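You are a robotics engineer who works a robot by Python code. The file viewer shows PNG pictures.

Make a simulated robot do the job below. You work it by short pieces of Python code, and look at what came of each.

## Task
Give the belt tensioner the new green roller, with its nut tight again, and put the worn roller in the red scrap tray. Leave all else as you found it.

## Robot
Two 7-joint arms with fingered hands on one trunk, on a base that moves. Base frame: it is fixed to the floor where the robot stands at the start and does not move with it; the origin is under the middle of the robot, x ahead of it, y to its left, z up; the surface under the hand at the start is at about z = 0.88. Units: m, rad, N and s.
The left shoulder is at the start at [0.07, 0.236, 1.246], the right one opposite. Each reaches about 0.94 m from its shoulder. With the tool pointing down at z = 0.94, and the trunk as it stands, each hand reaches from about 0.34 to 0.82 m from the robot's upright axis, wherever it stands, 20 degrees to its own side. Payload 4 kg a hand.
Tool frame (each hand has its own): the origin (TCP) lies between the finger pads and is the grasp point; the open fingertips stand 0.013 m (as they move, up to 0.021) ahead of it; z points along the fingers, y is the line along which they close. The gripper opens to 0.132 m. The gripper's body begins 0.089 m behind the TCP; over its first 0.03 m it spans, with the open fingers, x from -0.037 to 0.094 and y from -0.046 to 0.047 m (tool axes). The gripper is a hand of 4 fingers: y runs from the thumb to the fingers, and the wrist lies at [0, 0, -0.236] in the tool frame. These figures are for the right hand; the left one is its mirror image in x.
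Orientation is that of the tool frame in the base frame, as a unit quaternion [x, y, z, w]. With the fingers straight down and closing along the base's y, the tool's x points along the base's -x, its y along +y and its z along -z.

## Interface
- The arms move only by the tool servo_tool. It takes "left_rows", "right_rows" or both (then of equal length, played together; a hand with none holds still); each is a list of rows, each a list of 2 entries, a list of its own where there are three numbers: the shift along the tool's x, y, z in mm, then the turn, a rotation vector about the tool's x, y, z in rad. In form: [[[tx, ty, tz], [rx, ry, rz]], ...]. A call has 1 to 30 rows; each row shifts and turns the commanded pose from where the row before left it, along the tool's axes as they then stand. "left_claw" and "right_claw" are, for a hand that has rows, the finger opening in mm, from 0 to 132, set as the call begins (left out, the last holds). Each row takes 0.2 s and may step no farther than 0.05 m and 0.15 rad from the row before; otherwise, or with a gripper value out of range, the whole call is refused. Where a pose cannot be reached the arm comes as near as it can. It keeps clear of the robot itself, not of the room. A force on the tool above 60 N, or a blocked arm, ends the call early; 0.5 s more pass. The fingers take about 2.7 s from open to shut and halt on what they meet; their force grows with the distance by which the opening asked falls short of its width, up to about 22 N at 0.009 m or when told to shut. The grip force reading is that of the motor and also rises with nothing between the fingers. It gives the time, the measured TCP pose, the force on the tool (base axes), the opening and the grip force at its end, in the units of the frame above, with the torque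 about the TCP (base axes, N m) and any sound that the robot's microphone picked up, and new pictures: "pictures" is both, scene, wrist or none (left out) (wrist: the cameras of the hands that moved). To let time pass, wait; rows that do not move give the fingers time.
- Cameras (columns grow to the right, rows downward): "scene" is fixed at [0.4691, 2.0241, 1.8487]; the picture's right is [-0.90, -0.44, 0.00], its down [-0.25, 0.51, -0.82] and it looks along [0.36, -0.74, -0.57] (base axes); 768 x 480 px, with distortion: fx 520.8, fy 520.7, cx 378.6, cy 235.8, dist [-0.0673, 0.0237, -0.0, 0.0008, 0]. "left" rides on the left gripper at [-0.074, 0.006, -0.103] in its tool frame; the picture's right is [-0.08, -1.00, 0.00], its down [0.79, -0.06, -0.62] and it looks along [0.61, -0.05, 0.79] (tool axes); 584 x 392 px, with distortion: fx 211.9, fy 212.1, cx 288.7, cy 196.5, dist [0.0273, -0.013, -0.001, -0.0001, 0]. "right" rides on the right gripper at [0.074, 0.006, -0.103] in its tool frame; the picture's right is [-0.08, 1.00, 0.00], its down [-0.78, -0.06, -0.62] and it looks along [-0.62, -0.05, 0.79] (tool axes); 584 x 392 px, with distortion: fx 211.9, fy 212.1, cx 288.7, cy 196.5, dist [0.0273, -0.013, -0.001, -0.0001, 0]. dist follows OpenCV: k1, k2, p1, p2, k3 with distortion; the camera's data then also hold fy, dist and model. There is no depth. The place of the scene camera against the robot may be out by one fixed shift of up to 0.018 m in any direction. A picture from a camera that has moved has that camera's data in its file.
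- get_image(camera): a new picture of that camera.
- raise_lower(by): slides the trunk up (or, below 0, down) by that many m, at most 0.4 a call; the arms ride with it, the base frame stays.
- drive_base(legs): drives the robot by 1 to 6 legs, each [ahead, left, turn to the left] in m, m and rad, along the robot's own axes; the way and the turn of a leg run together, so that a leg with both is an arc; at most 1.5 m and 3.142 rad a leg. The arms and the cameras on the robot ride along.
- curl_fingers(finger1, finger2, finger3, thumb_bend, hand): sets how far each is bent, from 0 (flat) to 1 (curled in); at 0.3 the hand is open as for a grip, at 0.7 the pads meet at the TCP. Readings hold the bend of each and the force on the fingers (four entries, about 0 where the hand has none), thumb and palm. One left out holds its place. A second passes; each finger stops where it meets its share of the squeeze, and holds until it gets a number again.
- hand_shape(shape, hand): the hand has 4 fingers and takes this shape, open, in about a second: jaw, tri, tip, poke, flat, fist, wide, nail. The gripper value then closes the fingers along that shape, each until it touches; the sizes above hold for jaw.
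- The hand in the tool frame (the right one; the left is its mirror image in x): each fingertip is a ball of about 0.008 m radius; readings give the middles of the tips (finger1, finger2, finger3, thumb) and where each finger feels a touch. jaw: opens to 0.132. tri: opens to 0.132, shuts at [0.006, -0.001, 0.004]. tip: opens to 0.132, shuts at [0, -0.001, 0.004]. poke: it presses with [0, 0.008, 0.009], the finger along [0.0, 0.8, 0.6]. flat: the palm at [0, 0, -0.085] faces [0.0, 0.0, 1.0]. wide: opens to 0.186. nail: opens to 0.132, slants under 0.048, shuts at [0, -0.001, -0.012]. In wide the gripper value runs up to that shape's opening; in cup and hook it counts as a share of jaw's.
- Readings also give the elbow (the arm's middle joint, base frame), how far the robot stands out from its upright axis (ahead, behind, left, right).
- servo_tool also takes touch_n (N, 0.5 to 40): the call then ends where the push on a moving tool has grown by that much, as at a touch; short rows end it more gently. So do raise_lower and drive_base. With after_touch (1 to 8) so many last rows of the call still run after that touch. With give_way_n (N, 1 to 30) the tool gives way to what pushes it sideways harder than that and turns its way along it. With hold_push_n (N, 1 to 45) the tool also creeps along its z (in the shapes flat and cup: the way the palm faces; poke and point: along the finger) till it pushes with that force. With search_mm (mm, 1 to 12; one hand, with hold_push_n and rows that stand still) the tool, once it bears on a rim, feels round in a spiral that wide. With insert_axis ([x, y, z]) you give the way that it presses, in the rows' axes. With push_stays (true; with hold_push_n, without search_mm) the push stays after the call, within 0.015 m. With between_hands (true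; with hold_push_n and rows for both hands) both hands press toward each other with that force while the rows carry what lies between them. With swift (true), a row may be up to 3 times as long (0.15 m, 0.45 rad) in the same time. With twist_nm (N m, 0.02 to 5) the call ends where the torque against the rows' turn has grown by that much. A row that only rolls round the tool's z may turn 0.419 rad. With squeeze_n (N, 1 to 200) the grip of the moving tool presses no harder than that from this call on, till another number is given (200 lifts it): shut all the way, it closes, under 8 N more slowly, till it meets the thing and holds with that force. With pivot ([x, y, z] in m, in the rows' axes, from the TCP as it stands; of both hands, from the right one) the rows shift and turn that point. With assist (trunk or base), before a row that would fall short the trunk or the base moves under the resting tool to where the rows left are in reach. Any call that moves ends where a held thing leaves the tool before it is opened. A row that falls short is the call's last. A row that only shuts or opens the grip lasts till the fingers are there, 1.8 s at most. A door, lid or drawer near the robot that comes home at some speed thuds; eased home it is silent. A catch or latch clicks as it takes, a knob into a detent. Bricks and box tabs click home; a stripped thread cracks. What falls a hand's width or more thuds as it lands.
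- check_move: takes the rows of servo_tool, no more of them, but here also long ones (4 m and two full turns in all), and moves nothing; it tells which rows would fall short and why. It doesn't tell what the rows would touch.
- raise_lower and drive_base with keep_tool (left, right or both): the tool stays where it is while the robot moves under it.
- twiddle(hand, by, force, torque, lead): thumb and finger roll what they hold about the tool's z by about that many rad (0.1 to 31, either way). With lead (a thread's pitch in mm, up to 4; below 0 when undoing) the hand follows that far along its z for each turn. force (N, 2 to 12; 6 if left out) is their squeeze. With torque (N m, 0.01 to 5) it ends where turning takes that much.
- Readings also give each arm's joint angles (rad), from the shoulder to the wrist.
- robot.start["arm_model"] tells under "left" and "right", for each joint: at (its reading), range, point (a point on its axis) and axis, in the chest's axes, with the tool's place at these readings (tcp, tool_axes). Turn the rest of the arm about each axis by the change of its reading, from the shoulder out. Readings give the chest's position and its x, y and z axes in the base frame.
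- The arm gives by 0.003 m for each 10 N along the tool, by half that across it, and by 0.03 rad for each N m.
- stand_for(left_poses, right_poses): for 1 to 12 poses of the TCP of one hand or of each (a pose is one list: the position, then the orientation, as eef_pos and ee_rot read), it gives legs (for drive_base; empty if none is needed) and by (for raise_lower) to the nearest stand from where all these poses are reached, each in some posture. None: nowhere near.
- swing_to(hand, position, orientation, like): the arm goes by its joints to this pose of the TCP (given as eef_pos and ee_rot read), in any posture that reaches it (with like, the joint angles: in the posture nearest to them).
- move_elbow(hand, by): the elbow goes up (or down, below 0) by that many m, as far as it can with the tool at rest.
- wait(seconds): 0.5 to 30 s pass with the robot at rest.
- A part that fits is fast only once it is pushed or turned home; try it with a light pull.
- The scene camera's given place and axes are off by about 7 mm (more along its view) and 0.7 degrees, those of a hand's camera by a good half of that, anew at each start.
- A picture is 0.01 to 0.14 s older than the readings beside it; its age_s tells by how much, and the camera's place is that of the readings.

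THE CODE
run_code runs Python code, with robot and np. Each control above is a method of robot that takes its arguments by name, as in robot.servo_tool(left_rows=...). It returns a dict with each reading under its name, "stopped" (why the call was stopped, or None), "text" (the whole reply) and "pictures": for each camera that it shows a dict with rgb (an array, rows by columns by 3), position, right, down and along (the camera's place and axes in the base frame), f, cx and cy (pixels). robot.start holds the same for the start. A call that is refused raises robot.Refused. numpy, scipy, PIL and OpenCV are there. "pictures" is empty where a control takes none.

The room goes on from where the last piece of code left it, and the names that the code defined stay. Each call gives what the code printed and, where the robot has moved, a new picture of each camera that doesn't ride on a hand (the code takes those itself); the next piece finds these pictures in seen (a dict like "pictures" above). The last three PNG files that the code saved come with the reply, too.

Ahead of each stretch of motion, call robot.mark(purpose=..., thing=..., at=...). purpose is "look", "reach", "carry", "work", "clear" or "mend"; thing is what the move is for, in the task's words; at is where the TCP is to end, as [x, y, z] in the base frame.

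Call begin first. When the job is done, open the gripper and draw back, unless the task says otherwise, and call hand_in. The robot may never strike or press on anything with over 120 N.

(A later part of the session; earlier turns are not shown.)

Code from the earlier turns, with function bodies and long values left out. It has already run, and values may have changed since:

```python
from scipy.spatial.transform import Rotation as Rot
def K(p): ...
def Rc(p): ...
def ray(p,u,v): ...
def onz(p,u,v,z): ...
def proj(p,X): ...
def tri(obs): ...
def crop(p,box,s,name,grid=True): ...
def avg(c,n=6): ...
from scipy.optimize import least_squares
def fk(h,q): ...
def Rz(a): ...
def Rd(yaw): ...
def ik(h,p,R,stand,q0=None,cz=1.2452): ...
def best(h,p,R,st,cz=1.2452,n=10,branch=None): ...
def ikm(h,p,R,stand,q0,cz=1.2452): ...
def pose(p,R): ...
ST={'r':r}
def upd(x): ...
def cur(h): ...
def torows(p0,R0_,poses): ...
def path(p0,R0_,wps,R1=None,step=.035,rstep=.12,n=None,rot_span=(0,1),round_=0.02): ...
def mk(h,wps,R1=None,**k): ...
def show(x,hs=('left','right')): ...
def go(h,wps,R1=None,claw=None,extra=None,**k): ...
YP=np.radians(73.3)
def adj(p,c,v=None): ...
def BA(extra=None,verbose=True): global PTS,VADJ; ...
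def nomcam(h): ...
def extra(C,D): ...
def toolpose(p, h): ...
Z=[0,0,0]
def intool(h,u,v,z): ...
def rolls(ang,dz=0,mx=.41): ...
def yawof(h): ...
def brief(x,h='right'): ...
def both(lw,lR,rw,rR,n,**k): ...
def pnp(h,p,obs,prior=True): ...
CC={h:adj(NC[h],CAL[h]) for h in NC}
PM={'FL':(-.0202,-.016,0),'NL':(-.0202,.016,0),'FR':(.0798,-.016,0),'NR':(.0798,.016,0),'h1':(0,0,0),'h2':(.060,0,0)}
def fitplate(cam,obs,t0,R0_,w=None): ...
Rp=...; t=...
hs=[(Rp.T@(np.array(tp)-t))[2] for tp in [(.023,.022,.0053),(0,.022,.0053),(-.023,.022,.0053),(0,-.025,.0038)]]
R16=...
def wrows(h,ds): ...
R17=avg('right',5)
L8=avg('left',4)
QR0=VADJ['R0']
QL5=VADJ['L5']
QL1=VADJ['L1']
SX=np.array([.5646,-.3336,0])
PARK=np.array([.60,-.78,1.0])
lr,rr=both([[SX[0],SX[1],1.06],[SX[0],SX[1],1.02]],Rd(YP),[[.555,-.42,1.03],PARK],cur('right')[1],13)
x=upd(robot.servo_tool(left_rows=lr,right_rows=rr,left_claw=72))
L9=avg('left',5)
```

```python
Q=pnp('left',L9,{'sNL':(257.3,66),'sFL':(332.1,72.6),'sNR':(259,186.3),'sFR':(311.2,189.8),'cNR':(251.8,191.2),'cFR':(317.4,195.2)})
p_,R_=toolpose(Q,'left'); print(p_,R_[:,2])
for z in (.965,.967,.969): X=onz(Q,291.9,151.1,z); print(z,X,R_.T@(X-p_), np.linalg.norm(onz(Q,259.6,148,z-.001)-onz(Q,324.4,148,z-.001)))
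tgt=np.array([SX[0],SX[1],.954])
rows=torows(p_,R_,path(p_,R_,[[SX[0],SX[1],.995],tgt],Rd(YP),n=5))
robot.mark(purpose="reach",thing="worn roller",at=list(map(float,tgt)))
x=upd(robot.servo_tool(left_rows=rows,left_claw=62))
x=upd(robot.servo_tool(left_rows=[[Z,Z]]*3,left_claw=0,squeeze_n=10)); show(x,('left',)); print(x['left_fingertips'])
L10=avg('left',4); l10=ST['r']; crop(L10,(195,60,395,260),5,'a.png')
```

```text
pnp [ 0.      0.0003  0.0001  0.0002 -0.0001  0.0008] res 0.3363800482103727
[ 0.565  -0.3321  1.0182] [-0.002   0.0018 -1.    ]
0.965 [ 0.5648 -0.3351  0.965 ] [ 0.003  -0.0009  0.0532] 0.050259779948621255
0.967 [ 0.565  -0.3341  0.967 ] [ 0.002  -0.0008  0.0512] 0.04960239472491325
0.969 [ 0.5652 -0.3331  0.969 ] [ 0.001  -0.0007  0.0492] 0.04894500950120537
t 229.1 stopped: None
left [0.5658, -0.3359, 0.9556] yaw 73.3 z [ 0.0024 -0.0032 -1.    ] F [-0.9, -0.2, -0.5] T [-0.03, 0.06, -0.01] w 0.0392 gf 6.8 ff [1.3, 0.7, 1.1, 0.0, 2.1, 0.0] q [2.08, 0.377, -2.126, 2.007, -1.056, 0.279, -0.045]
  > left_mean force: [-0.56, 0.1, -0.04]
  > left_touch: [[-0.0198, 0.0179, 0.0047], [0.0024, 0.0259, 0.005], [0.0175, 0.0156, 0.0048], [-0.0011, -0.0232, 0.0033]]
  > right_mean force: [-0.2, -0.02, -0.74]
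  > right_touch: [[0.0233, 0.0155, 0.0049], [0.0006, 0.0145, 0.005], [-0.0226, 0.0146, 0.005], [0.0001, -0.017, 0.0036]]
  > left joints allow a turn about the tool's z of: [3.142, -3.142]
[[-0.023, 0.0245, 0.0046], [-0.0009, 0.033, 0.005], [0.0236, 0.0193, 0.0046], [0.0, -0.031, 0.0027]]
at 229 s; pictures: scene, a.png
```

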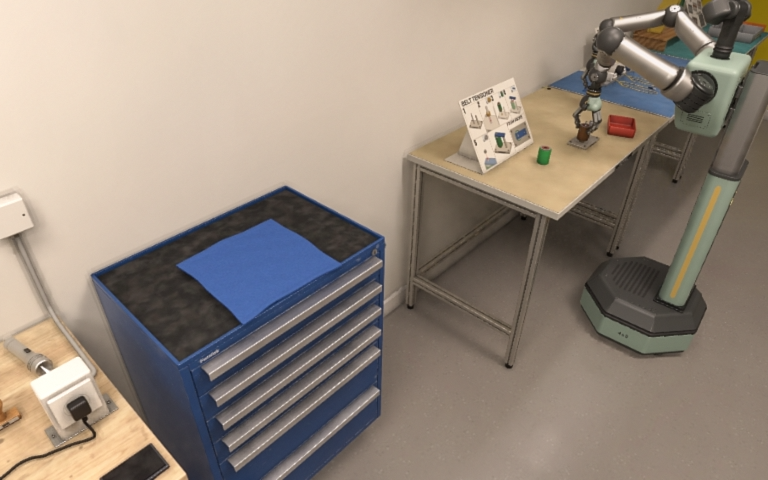

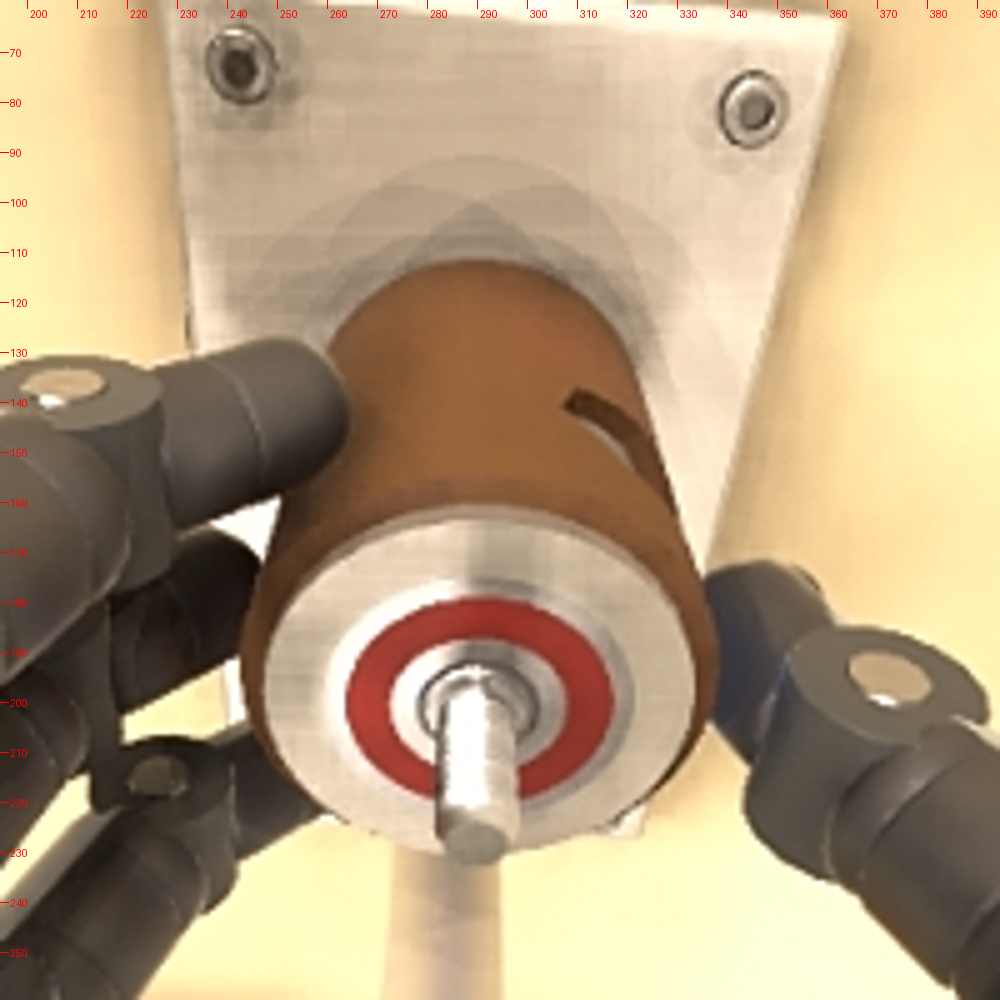

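```python
robot.mark(purpose="carry",thing="worn roller",at=[.5646,-.3336,1.06])
x=upd(robot.servo_tool(left_rows=[[[-.8,.5,0],Z],[[-.8,.3,0],Z],[Z,Z]]+wrows('left',[[0,0,d] for d in (3,6,8)]))); show(x,('left',))
ok=x['stopped'] is None and abs(x['left_wrist_force'][2])<6 and x['left_finger forces'][4]>5
if ok:
    x=upd(robot.servo_tool(left_rows=wrows('left',[[0,0,d] for d in (8,12,15,15,15,15,10)]))); show(x,('left',))
L11=avg('left',4); crop(L11,(0,0,584,392),2.5,'l.png')
R18=avg('right',4); crop(R18,(200,230,400,360),6,'b.png')
```

```text
t 230.7 stopped: None
left [0.5643, -0.335, 0.9706] yaw 73.3 z [ 0.0036 -0.0048 -1.    ] F [0.3, -5.5, -5.6] T [0.0, -0.02, -0.04] w 0.0377 gf 10.2 ff [2.5, 2.4, 3.0, 0.0, 9.9, 0.0] q [2.108, 0.391, -2.107, 2.019, -1.073, 0.305, -0.044]
  > left_touch: [[-0.0188, 0.017, 0.0046], [0.0012, 0.025, 0.0048], [0.0185, 0.0148, 0.0054], [-0.0008, -0.0244, 0.0028]]
  > right_touch: [[0.0228, 0.0146, 0.0055], [-0.0003, 0.0147, 0.0056], [-0.0229, 0.0145, 0.0047], [-0.0004, -0.0163, 0.0042]]
  > left joints allow a turn about the tool's z of: [3.142, -3.142]
t 232.5 stopped: None
left [0.5655, -0.3359, 1.0635] yaw 73.3 z [ 0.0024 -0.0032 -1.    ] F [0.3, 0.8, -2.0] T [-0.01, -0.03, 0.0] w 0.0376 gf 9.8 ff [4.1, 3.1, 3.0, 0.0, 8.9, 0.0] q [2.278, 0.415, -2.023, 1.995, -1.171, 0.518, -0.077]
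  > left_touch: [[-0.0205, 0.0171, 0.0054], [0.001, 0.0246, 0.0047], [0.018, 0.0151, 0.005], [-0.001, -0.0236, 0.0024]]
  > right_touch: [[0.0232, 0.0146, 0.0053], [0.0002, 0.0149, 0.0043], [-0.0233, 0.0152, 0.0053], [0.0005, -0.017, 0.0039]]
  > left joints allow a turn about the tool's z of: [3.142, -3.142]
at 232 s; pictures: scene, l.png, b.png
```

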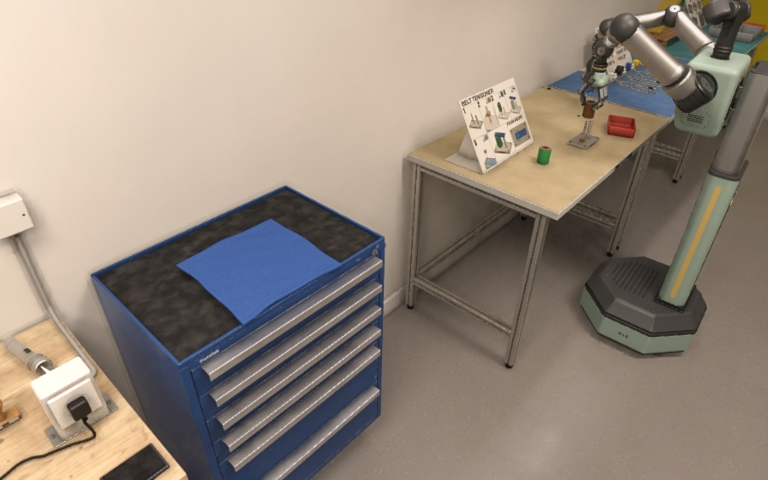

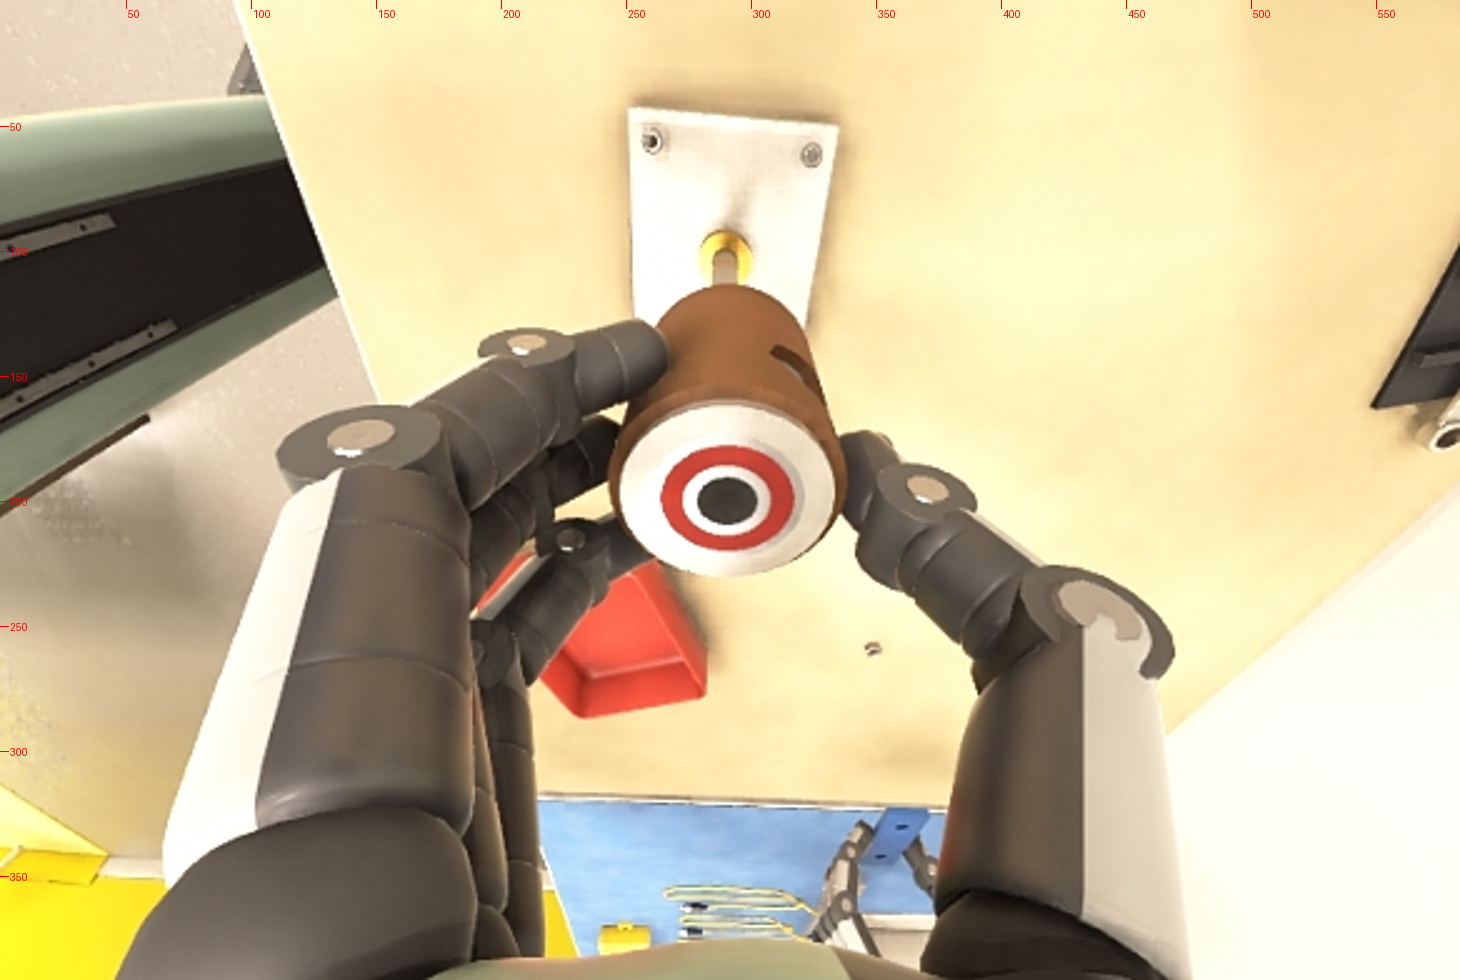

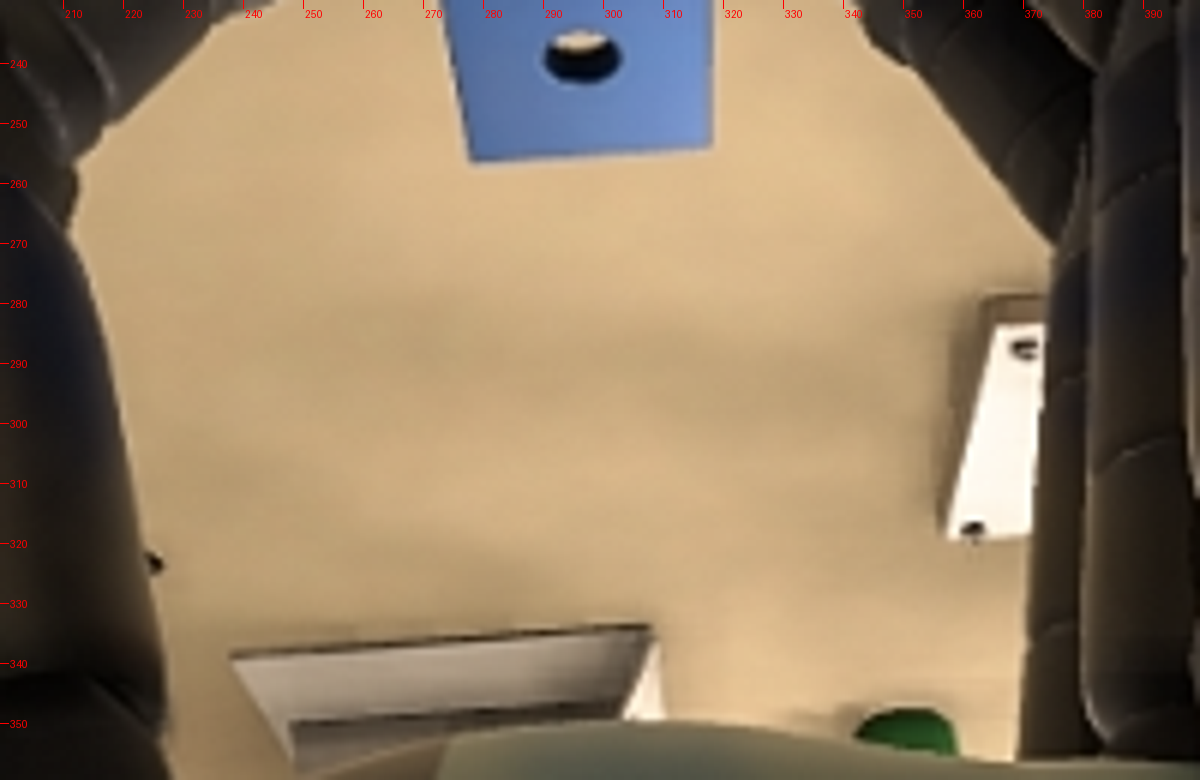

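```python
TR=np.array([.416,-.556,.946])
rows=mk('left',[[TR[0],TR[1],1.02],TR],Rd(YP),n=12,round_=.035)
c=robot.check_move(left_rows=rows+[[[0,0,10],Z]])['text']; print(c)
if 'every row is in reach' in c:
    robot.mark(purpose="carry",thing="worn roller",at=[.416,-.556,.939])
    x=upd(robot.servo_tool(left_rows=rows)); show(x,('left',))
    x=upd(robot.servo_tool(left_rows=[[[0,0,1.5],Z]]*10,touch_n=2.5)); show(x,('left',))
    L12=avg('left',3); crop(L12,(0,0,584,392),2.5,'l.png')
```

```text
every row is in reach
left fingertips at the last pose, as now bent (base frame): [[0.401, -0.525, 0.929], [0.386, -0.544, 0.929], [0.391, -0.569, 0.929], [0.444, -0.561, 0.931]]
t 235.4 stopped: None
left [0.4152, -0.5535, 0.9453] yaw 73.4 z [-0.0012  0.0016 -1.    ] F [-0.9, 0.2, -2.3] T [-0.01, 0.03, 0.01] w 0.0376 gf 9.8 ff [4.1, 3.3, 2.9, 0.1, 8.7, 0.1] q [2.005, -0.276, -1.909, 1.689, -1.065, 0.358, 0.37]
  > left_touch: [[-0.0199, 0.0174, 0.0047], [0.0016, 0.0249, 0.0055], [0.0179, 0.0161, 0.0049], [-0.001, -0.023, 0.003]]
  > right_touch: [[0.0233, 0.0146, 0.0045], [0.0001, 0.0149, 0.0052], [-0.0231, 0.0148, 0.0048], [-0.0005, -0.017, 0.0047]]
  > left joints allow a turn about the tool's z of: [1.047, -2.793]
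t 237.0 stopped: stopped in row 6 (left hand): the force on the tool changed by as much as was asked; the commanded pose now lies on the row's line, as far along as the tool got
left [0.4157, -0.5533, 0.9398] yaw 73.4 z [-0.0012  0.0016 -1.    ] F [0.9, 0.5, -0.7] T [0.02, 0.03, 0.03] w 0.038 gf 9.6 ff [4.4, 3.1, 2.9, 0.0, 9.0, 0.0] q [2.007, -0.281, -1.927, 1.691, -1.045, 0.356, 0.375]
  > left_touch: [[-0.0199, 0.0175, 0.005], [0.0008, 0.0244, 0.0052], [0.019, 0.0143, 0.0048], [-0.0008, -0.0232, 0.0029]]
  > right_touch: [[0.0236, 0.0148, 0.0049], [0.0003, 0.0145, 0.0058], [-0.0233, 0.0148, 0.0053], [0.0, -0.0175, 0.0037]]
  > left joints allow a turn about the tool's z of: [1.222, -2.793]
  > stopped in row 6 (left hand): the force on the tool changed by as much as was asked; the commanded pose now lies on the row's line, as far along as the tool got
at 237 s; pictures: scene, l.png
```

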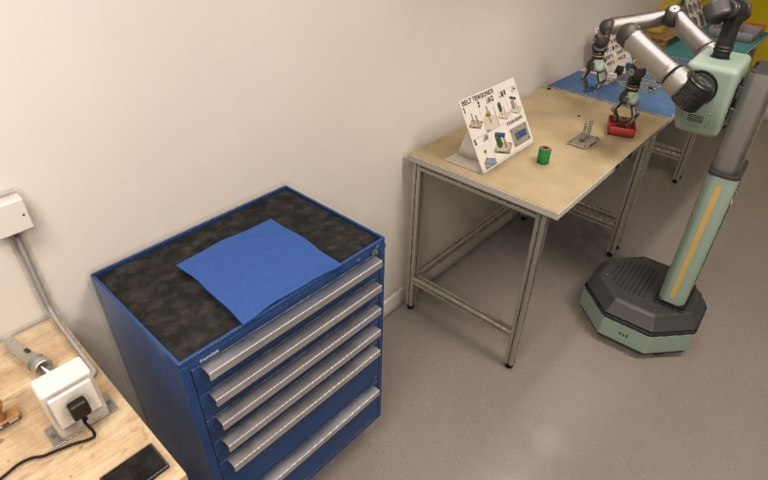

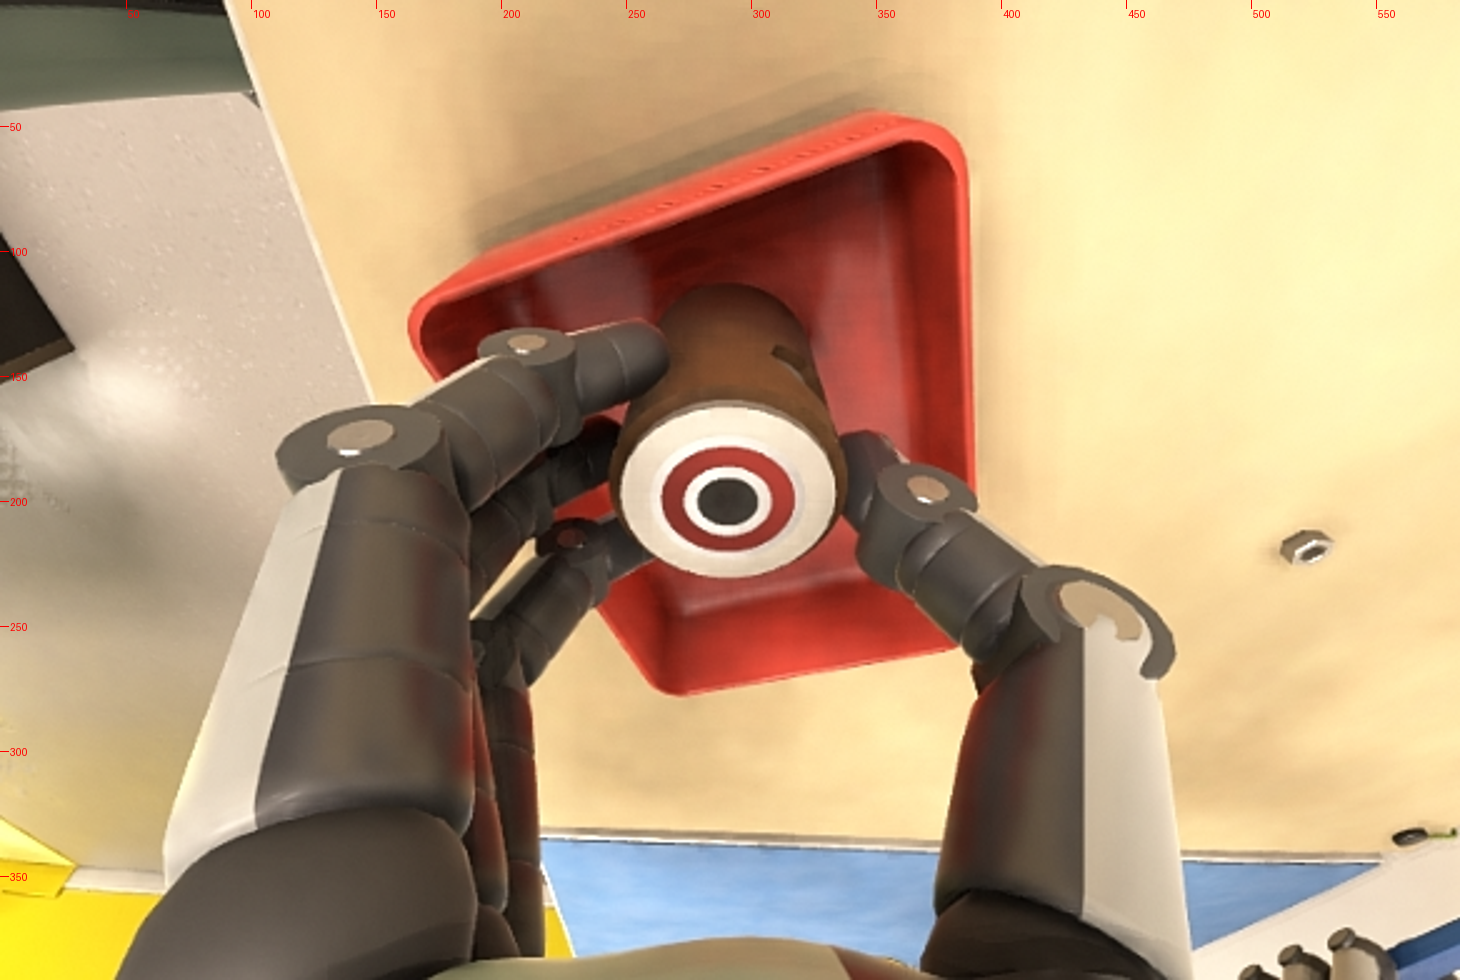

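```python
G=PTS['green'].copy()
robot.mark(purpose="clear",thing="worn roller",at=[.416,-.553,1.0])
x=upd(robot.servo_tool(left_rows=[[Z,Z]],left_claw=68))
robot.mark(purpose="reach",thing="new green roller",at=[float(G[0]),float(G[1]),.99])
rows=mk('left',[[.416,-.553,1.02],[.53,-.34,1.05],[G[0],G[1],1.03],[G[0],G[1],.99]],Rd(YP),n=20,round_=.04)
c=robot.check_move(left_rows=rows+[[[0,0,28],Z]]*2)['text']; print(c)
if 'every row is in reach' in c:
    x=upd(robot.servo_tool(left_rows=rows)); show(x,('left',))
    L13=avg('left',5); crop(L13,(0,0,584,392),2.5,'l.png'); crop(L13,(235,80,355,200),8,'a.png')
```

```text
every row is in reach
left fingertips at the last pose, as now bent (base frame): [[0.652, -0.018, 0.929], [0.645, -0.039, 0.929], [0.639, -0.062, 0.929], [0.728, -0.065, 0.93]]
t 243.8 stopped: None
left [0.6867, -0.0506, 0.9894] yaw 73.4 z [ 0.  0. -1.] F [-0.7, 0.0, -0.7] T [0.02, 0.03, -0.01] w 0.0688 gf 0.1 ff [0.0, 0.1, 0.1, 0.0, 0.1, 0.1] q [2.283, 0.96, -2.409, 1.777, -1.271, 0.328, -0.915]
  > right_touch: [[0.0235, 0.0151, 0.0053], [-0.0003, 0.0155, 0.0052], [-0.0239, 0.0144, 0.0047], [-0.0007, -0.0175, 0.0043]]
  > left joints allow a turn about the tool's z of: [2.094, -3.84]
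at 244 s; pictures: scene, l.png, a.png
```

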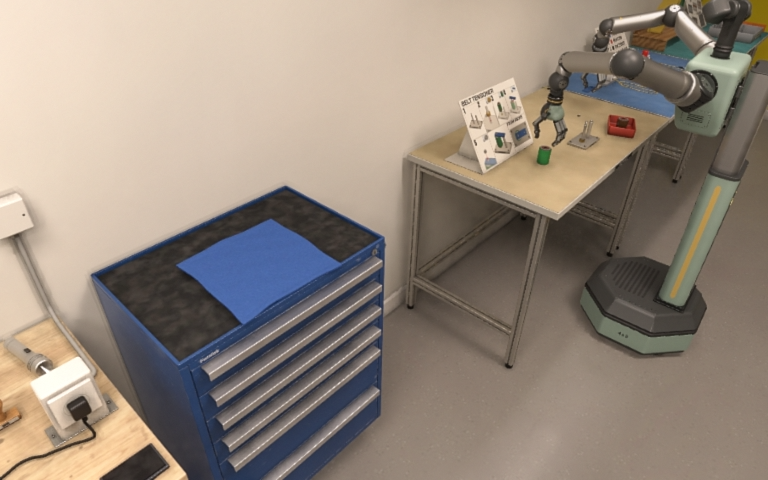

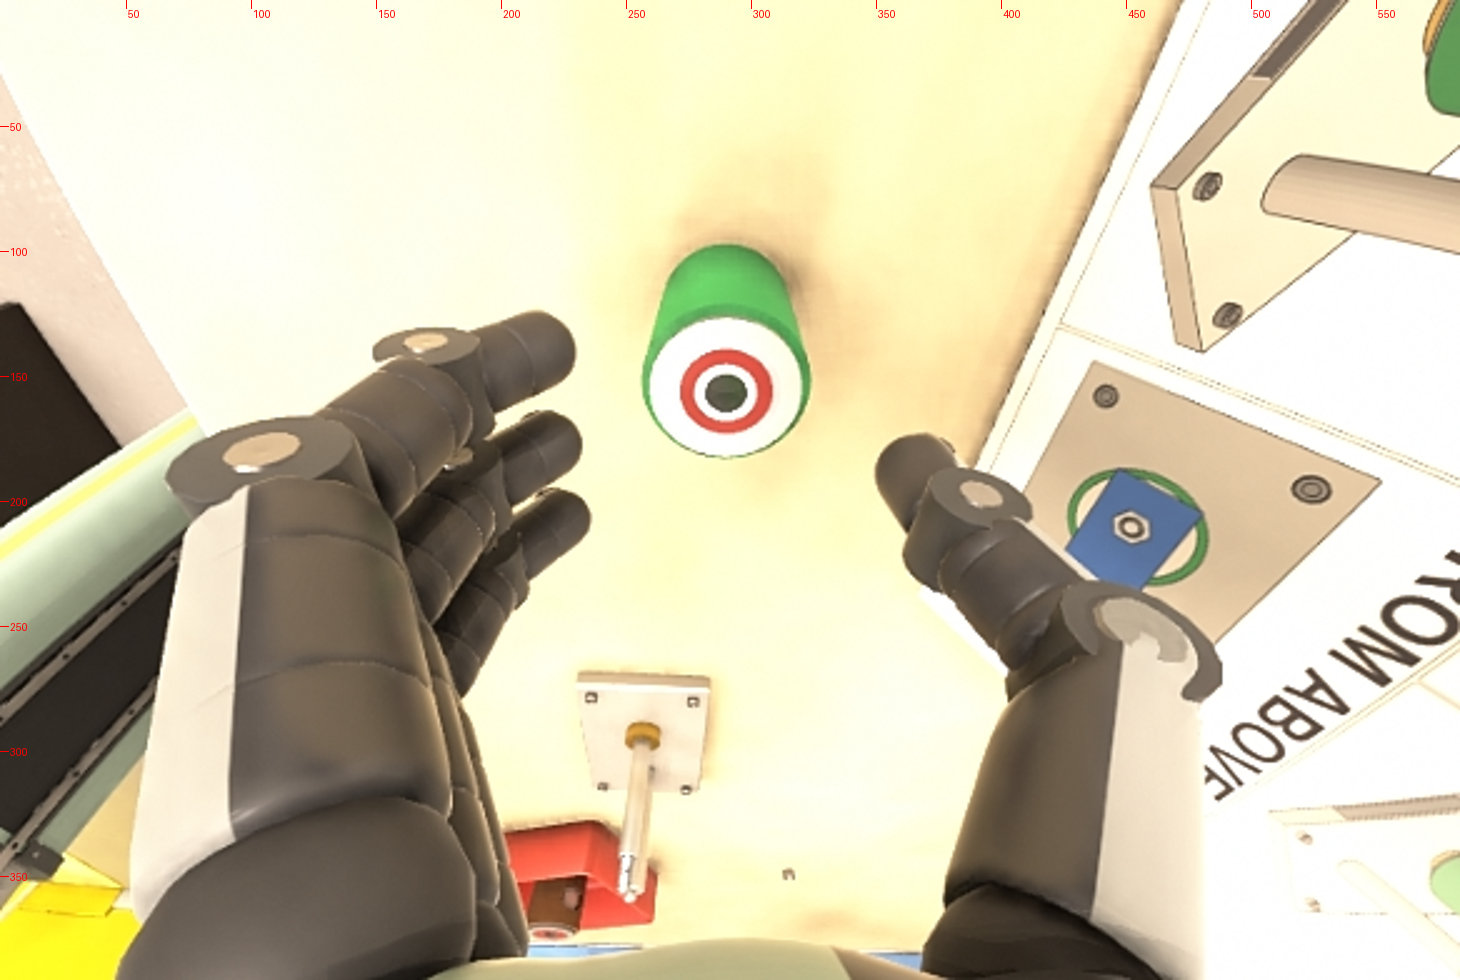

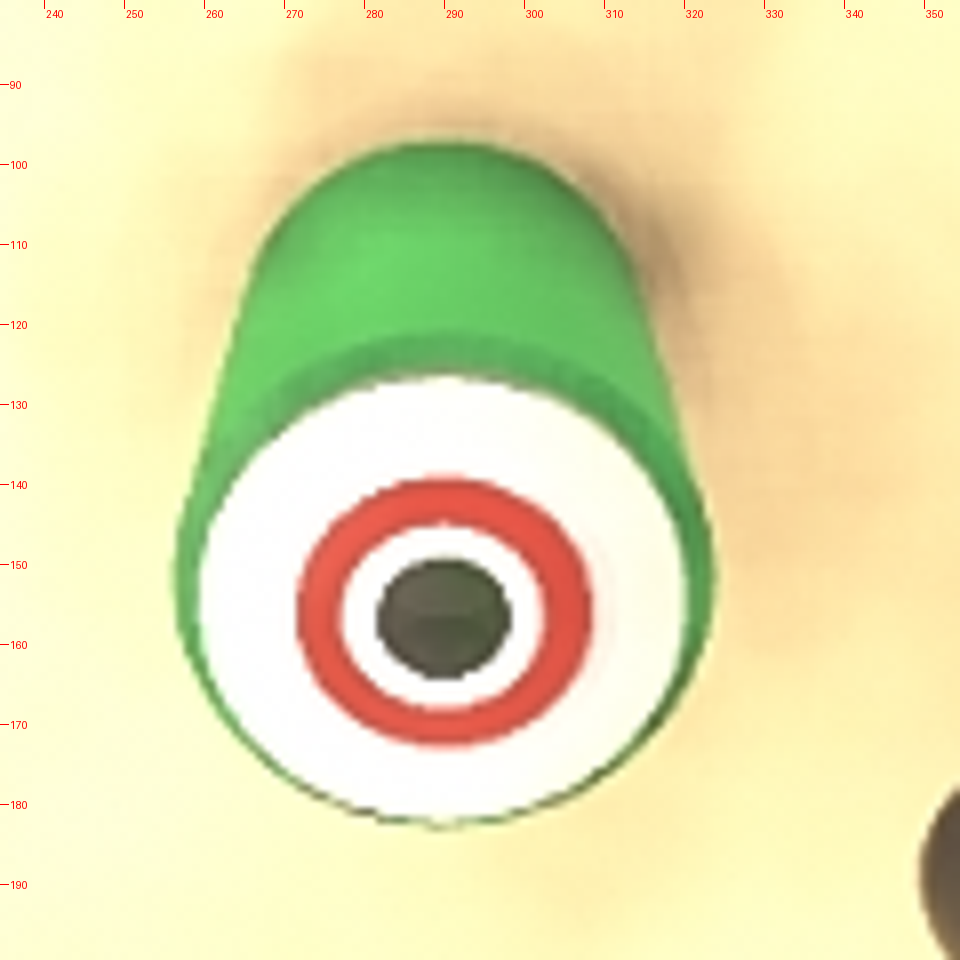

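```python
g=intool('left',290,156.7,.0414); print(g,'worn in hand',intool('left',290.6,200.2,-.0125), 'bore',np.linalg.norm(intool('left',281.4,156.7,.0414)-intool('left',298.5,156.7,.0414)))
dx,dy=g[0]*1000,g[1]*1000
robot.mark(purpose="reach",thing="new green roller",at=[float(G[0]),float(G[1]),.934])
x=upd(robot.servo_tool(left_rows=[[[dx*.5,dy*.5,8],Z],[[dx*.5,dy*.5,15],Z],[[0,0,15],Z],[[0,0,12],Z],[[0,0,5.5],Z]],left_claw=60))
x=upd(robot.servo_tool(left_rows=[[Z,Z]]*6,left_claw=0,squeeze_n=10)); show(x,('left',)); print(x['left_fingertips'])
L14=avg('left',4); l14=ST['r']; crop(L14,(215,90,365,240),6,'a.png')
```

```text
[0.0018 0.0007 0.0414] worn in hand [-0.0011  0.0007 -0.0125] bore 0.012504440274558432
t 247.1 stopped: None
left [0.6859, -0.0532, 0.935] yaw 73.4 z [ 0.  0. -1.] F [-0.3, -0.1, 0.3] T [0.01, 0.02, -0.01] w 0.0387 gf 9.9 ff [2.2, 3.2, 2.6, 0.0, 8.0, 0.0] q [2.089, 0.998, -2.3, 1.761, -1.239, 0.211, -0.916]
  > left_mean force: [-0.26, 0.09, 0.02]
  > left_touch: [[-0.0181, 0.0184, 0.0042], [-0.0015, 0.0247, 0.005], [0.0179, 0.0174, 0.0045], [-0.0001, -0.0241, 0.0028]]
  > right_mean force: [-0.05, 0.03, -0.55]
  > right_touch: [[0.0237, 0.0152, 0.0053], [0.0001, 0.0152, 0.0055], [-0.0229, 0.0152, 0.005], [0.0003, -0.0165, 0.0041]]
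  > left joints allow a turn about the tool's z of: [2.094, -3.84]
[[-0.0233, 0.0231, 0.005], [0.0005, 0.0306, 0.0049], [0.0229, 0.0205, 0.0051], [0.0, -0.031, 0.0025]]
at 247 s; pictures: scene, a.png
```

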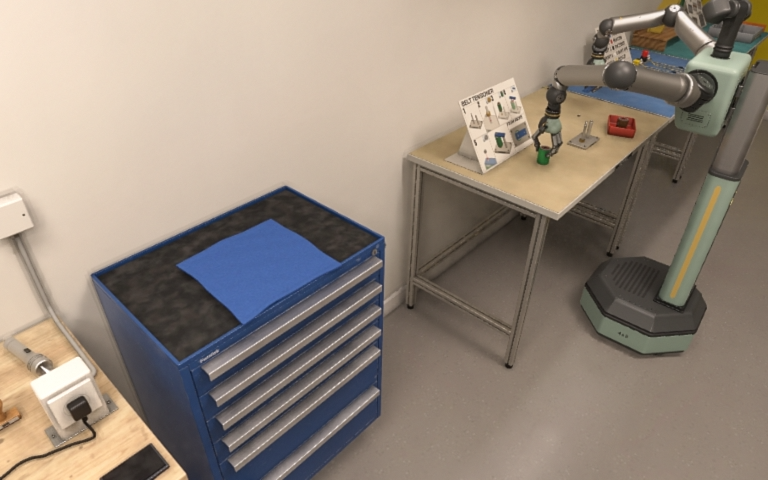

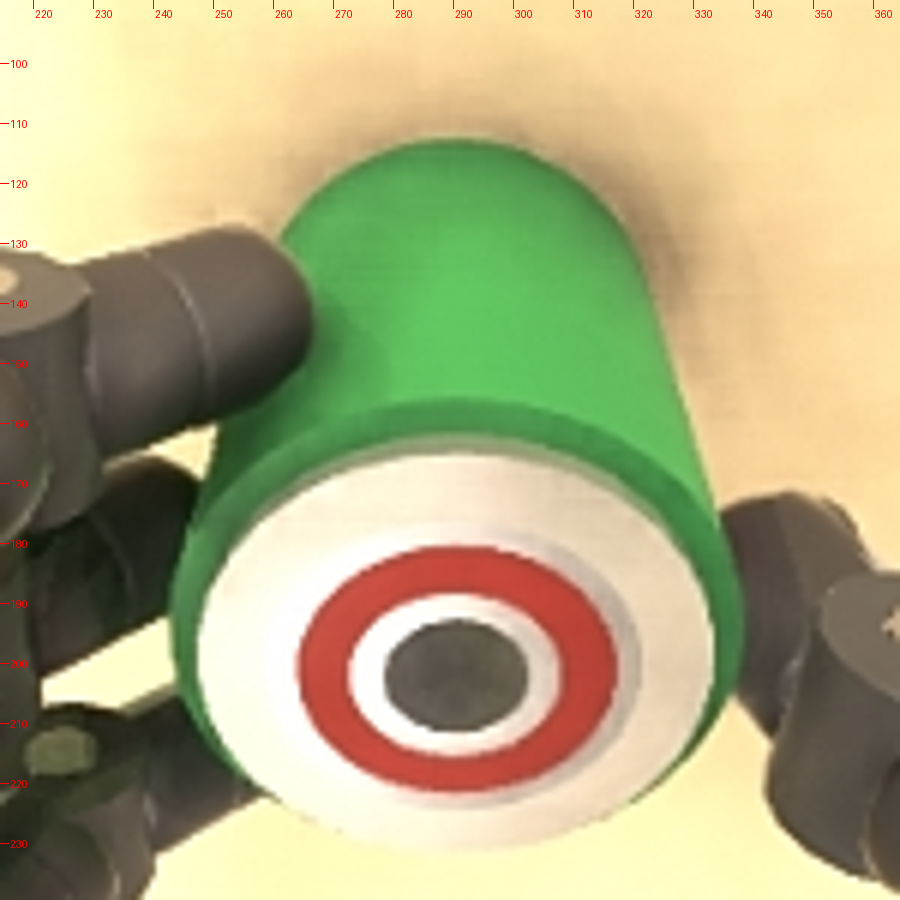

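```python
HV=np.array([.5650,-.3346,1.054])
robot.mark(purpose="carry",thing="new green roller",at=list(map(float,HV)))
p0=cur('left')[0]
rows=mk('left',[[p0[0],p0[1],.98],[.61,-.23,1.068],[HV[0],HV[1],1.068],HV],Rd(YP),n=14,round_=.03)
x=upd(robot.servo_tool(left_rows=rows+[[Z,Z]]*2)); show(x,('left',))
L15=avg('left',6); l15=ST['r']; crop(L15,(225,30,365,240),5,'a.png'); crop(L15,(240,35,345,125),9,'b.png')
```

```text
t 251.1 stopped: None
left [0.562, -0.3326, 1.0537] yaw 73.4 z [-0.0012  0.0016 -1.    ] F [0.0, 0.1, -3.0] T [-0.02, 0.0, 0.0] w 0.0381 gf 10.1 ff [2.8, 3.3, 2.8, 0.0, 8.3, 0.0] q [2.227, 0.422, -1.988, 2.0, -1.206, 0.482, -0.073]
  > left_mean force: [-0.03, -0.08, -3.01]
  > left_touch: [[-0.0185, 0.0184, 0.0046], [0.0006, 0.025, 0.0049], [0.0182, 0.0169, 0.0044], [0.0002, -0.0236, 0.0032]]
  > right_mean force: [0.26, 0.14, -0.45]
  > right_touch: [[0.0227, 0.0151, 0.005], [0.0002, 0.0145, 0.0052], [-0.0229, 0.0152, 0.0048], [-0.0006, -0.0175, 0.0039]]
  > left joints allow a turn about the tool's z of: [3.142, -3.142]
at 251 s; pictures: scene, a.png, b.png
```

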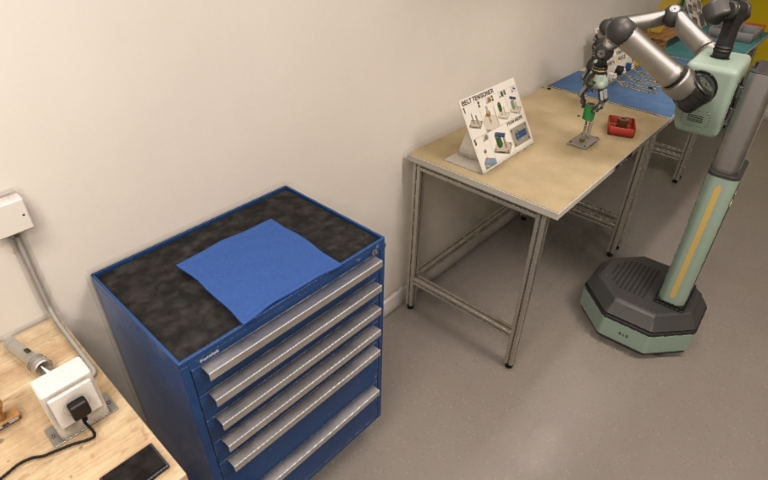

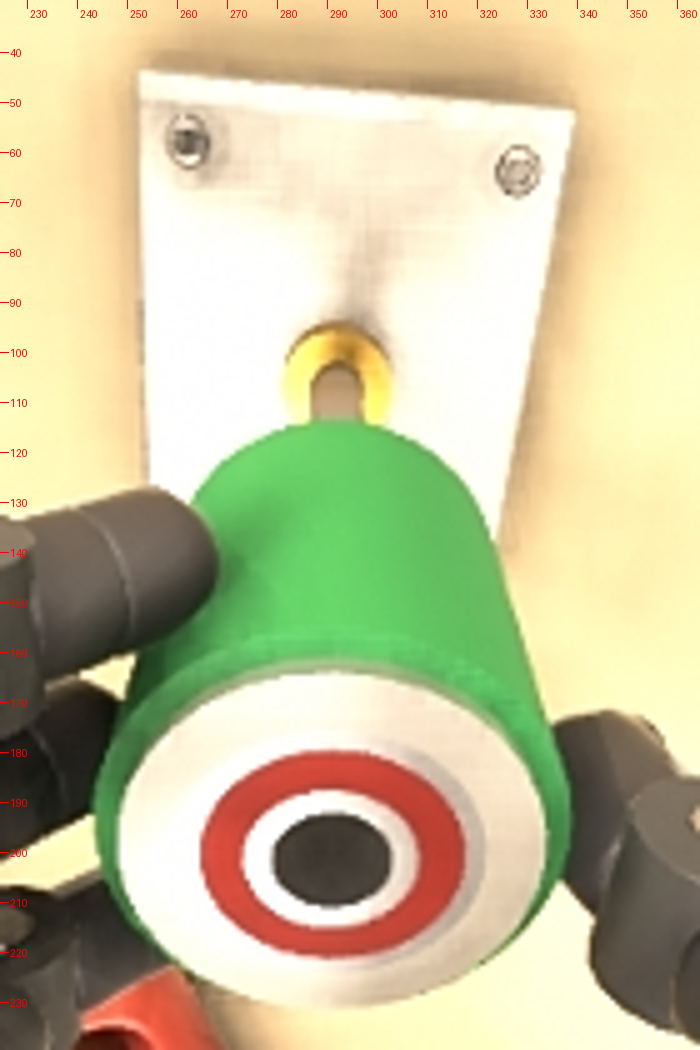

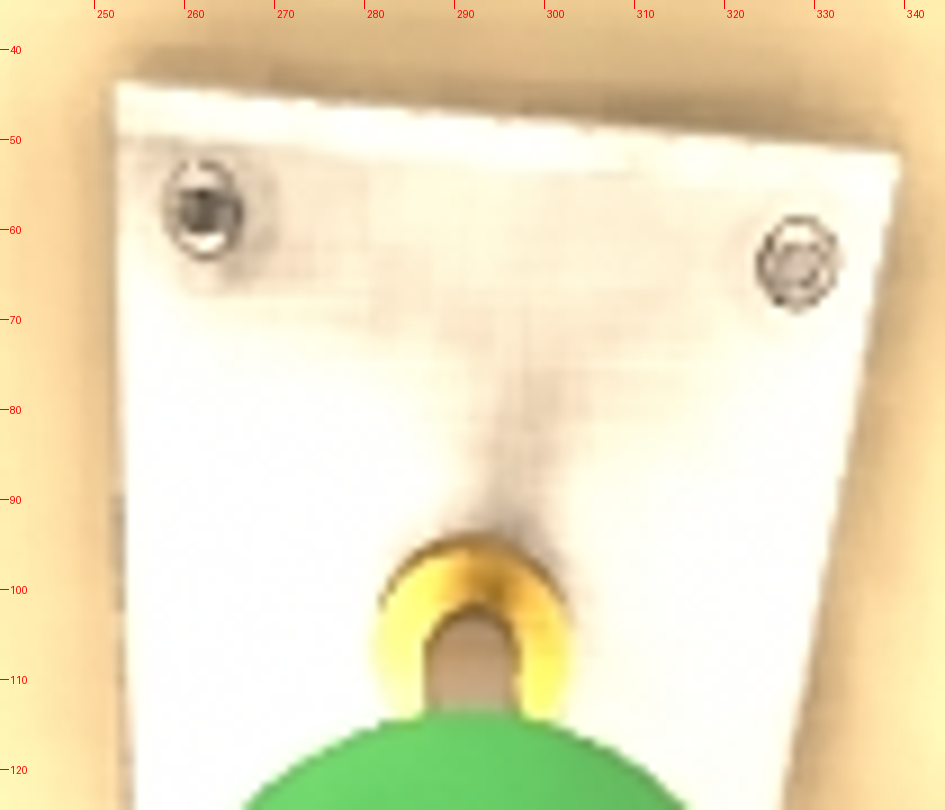

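```python
from scipy.ndimage import map_coordinates
def edgepts(img,c,angs,r0,r1,fn):
    f=fn(img.astype(float)); out=[]
    for a in angs:
        rr=np.arange(r0,r1,.1); u=c[0]+rr*np.cos(a); v=c[1]+rr*np.sin(a); s=map_coordinates(f,[v,u],order=1)
        lo,hi=s[-8:].mean(),s[:8].mean(); k=np.where((s-(lo+hi)/2)*np.sign(hi-lo)<0)[0]
        if len(k): out.append((u[k[0]],v[k[0]]))
    return np.array(out)
gfn=lambda a:(a[...,1]-a[...,0])/(a.sum(-1)+1)
def circ(h,pts,z):
    X=np.array([intool(h,u,v,z) for u,v in pts]); A=np.c_[2*X[:,0],2*X[:,1],np.ones(len(X))]; s=np.linalg.lstsq(A,(X[:,:2]**2).sum(1),rcond=None)[0]
    return s[:2],np.sqrt(s[2]+s[0]**2+s[1]**2),X
def circ_r(h,pts,z,r):
    c,_,X=circ(h,pts,z); return least_squares(lambda c:np.linalg.norm(X[:,:2]-c,axis=1)-r,c,x_scale=1e-3,loss='soft_l1',f_scale=2e-4).x
for nm,p in (('table',L14),('air',L15)):
    b=edgepts(p['rgb'],(290.5,145),np.radians(np.linspace(-135,-25,40)),27,39,gfn)
    t=edgepts(p['rgb'],(290.7,201.2),np.radians(np.linspace(0,355,72)),6,14,lambda a:a[...,0])
    print(nm,'bottom',circ('left',b,.052)[:2],circ_r('left',b,.052,.0245),'top',circ('left',t,-.0135)[:2])
Q=pnp('left',L15,{'sNL':(262.2,58),'sFL':(328.1,63.9)})
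p_,R_=toolpose(Q,'left'); print(p_,R_[:,2])
Xa=onz(Q,292,107.3,.899); print('axle foot',Xa,R_.T@(Xa-p_),'stud',R_.T@(PTS['stud']-p_))
Q11=pnp('left',L11,{'sNL':(651.5/2.5-.5,141/2.5-.5),'sFL':(812/2.5-.5,155/2.5-.5)}); print(toolpose(Q11,'left')[0])
```

```text
table bottom (array([-0.0012,  0.0008]), np.float64(0.02468500325967899)) [-0.0014  0.0008] top (array([-0.0003,  0.0007]), np.float64(0.006335035576342764))
air bottom (array([-0.0016,  0.0002]), np.float64(0.02381998399658831)) [-0.0008  0.0002] top (array([-0.0008,  0.0005]), np.float64(0.006317060231598894))
pnp [-0.      0.0004 -0.      0.0004  0.      0.0002] res 0.13844817865309977
[ 0.563  -0.3345  1.0537] [-0.0002  0.0013 -1.    ]
axle foot [ 0.5647 -0.3333  0.899 ] [-0.0015 -0.0014  0.1547] stud [-0.0011 -0.0014  0.066 ]
pnp [ 0.0004 -0.0003 -0.0001 -0.0003 -0.0004  0.0001] res 0.12769336774846352
[ 0.5653 -0.3352  1.0632]
at 251 s; pictures: none, as the robot has not moved
```

```python
robot.mark(purpose="carry",thing="new green roller",at=[.5647,-.335,.954])
rows=[[[-.1,-1.7,2],Z]]+[[[0,0,d],Z] for d in (3,3,3,3,5,5,3,2,2,2,2,3,5,5)]
x=upd(robot.servo_tool(left_rows=rows,touch_n=4)); show(x,('left',))
L16=avg('left',4); crop(L16,(225,30,365,240),5,'a.png')
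```

```text
t 254.6 stopped: None
left [0.5649, -0.3355, 1.0048] yaw 73.3 z [-0.0012  0.0016 -1.    ] F [-0.9, 1.3, -3.1] T [0.04, 0.07, -0.01] w 0.038 gf 10.2 ff [3.7, 3.8, 3.1, 0.0, 8.6, 0.0] q [2.14, 0.405, -2.04, 2.007, -1.147, 0.374, -0.059]
  > left_touch: [[-0.0176, 0.0176, 0.0052], [0.0001, 0.0255, 0.0049], [0.0178, 0.0165, 0.0051], [-0.0003, -0.0239, 0.003]]
  > right_touch: [[0.0228, 0.0161, 0.0062], [-0.0002, 0.0144, 0.0042], [-0.0228, 0.0153, 0.0044], [-0.0002, -0.0172, 0.0047]]
  > left joints allow a turn about the tool's z of: [3.142, -3.142]
at 255 s; pictures: scene, a.png
```

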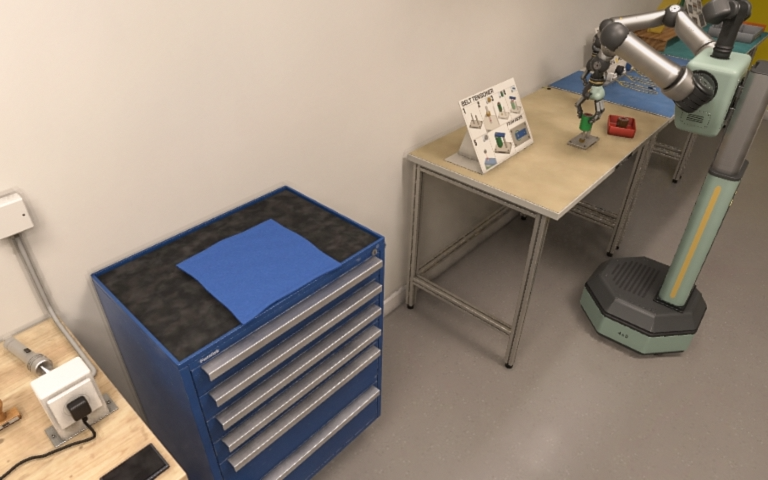

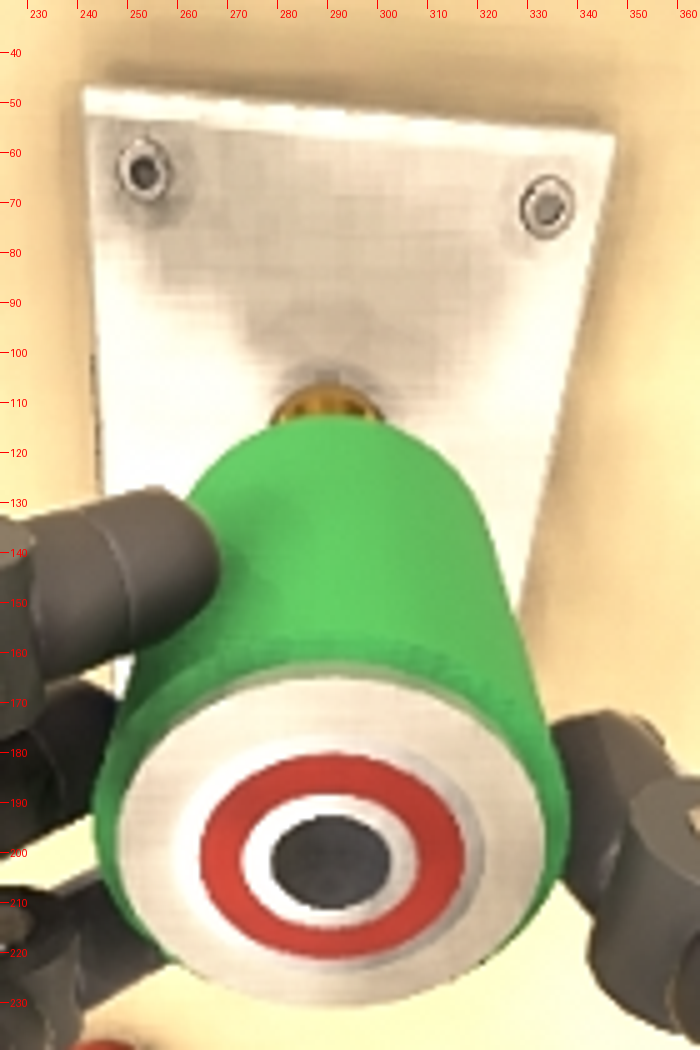

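```python
rows=[[[-.15,.1,5],Z]]*3+[[[0,0,5],Z]]*6+[[[0,0,2],Z]]+[[[0,0,1.2],Z]]*8
x=upd(robot.servo_tool(left_rows=rows,touch_n=6)); show(x,('left',))
L17=avg('left',4); crop(L17,(225,60,365,250),5,'a.png')
```

```text
t 258.0 stopped: stopped in row 14 (left hand): the force on the tool changed by as much as was asked; the commanded pose now lies on the row's line, as far along as the tool got
left [0.5651, -0.3343, 0.9566] yaw 73.4 z [-0.0012  0.0016 -1.    ] F [-0.6, -1.0, -1.1] T [-0.04, 0.01, 0.01] w 0.0378 gf 10.1 ff [3.9, 3.7, 3.9, 0.0, 9.5, 0.1] q [2.056, 0.389, -2.093, 2.004, -1.094, 0.271, -0.054]
  > left_touch: [[-0.0182, 0.0176, 0.0052], [0.0, 0.0244, 0.005], [0.0177, 0.0176, 0.0054], [0.0, -0.0245, 0.0024]]
  > right_touch: [[0.0228, 0.0154, 0.0043], [-0.0004, 0.0157, 0.0053], [-0.0223, 0.0147, 0.0048], [0.0005, -0.0169, 0.0043]]
  > left joints allow a turn about the tool's z of: [3.142, -3.142]
  > stopped in row 14 (left hand): the force on the tool changed by as much as was asked; the commanded pose now lies on the row's line, as far along as the tool got
at 258 s; pictures: scene, a.png
```

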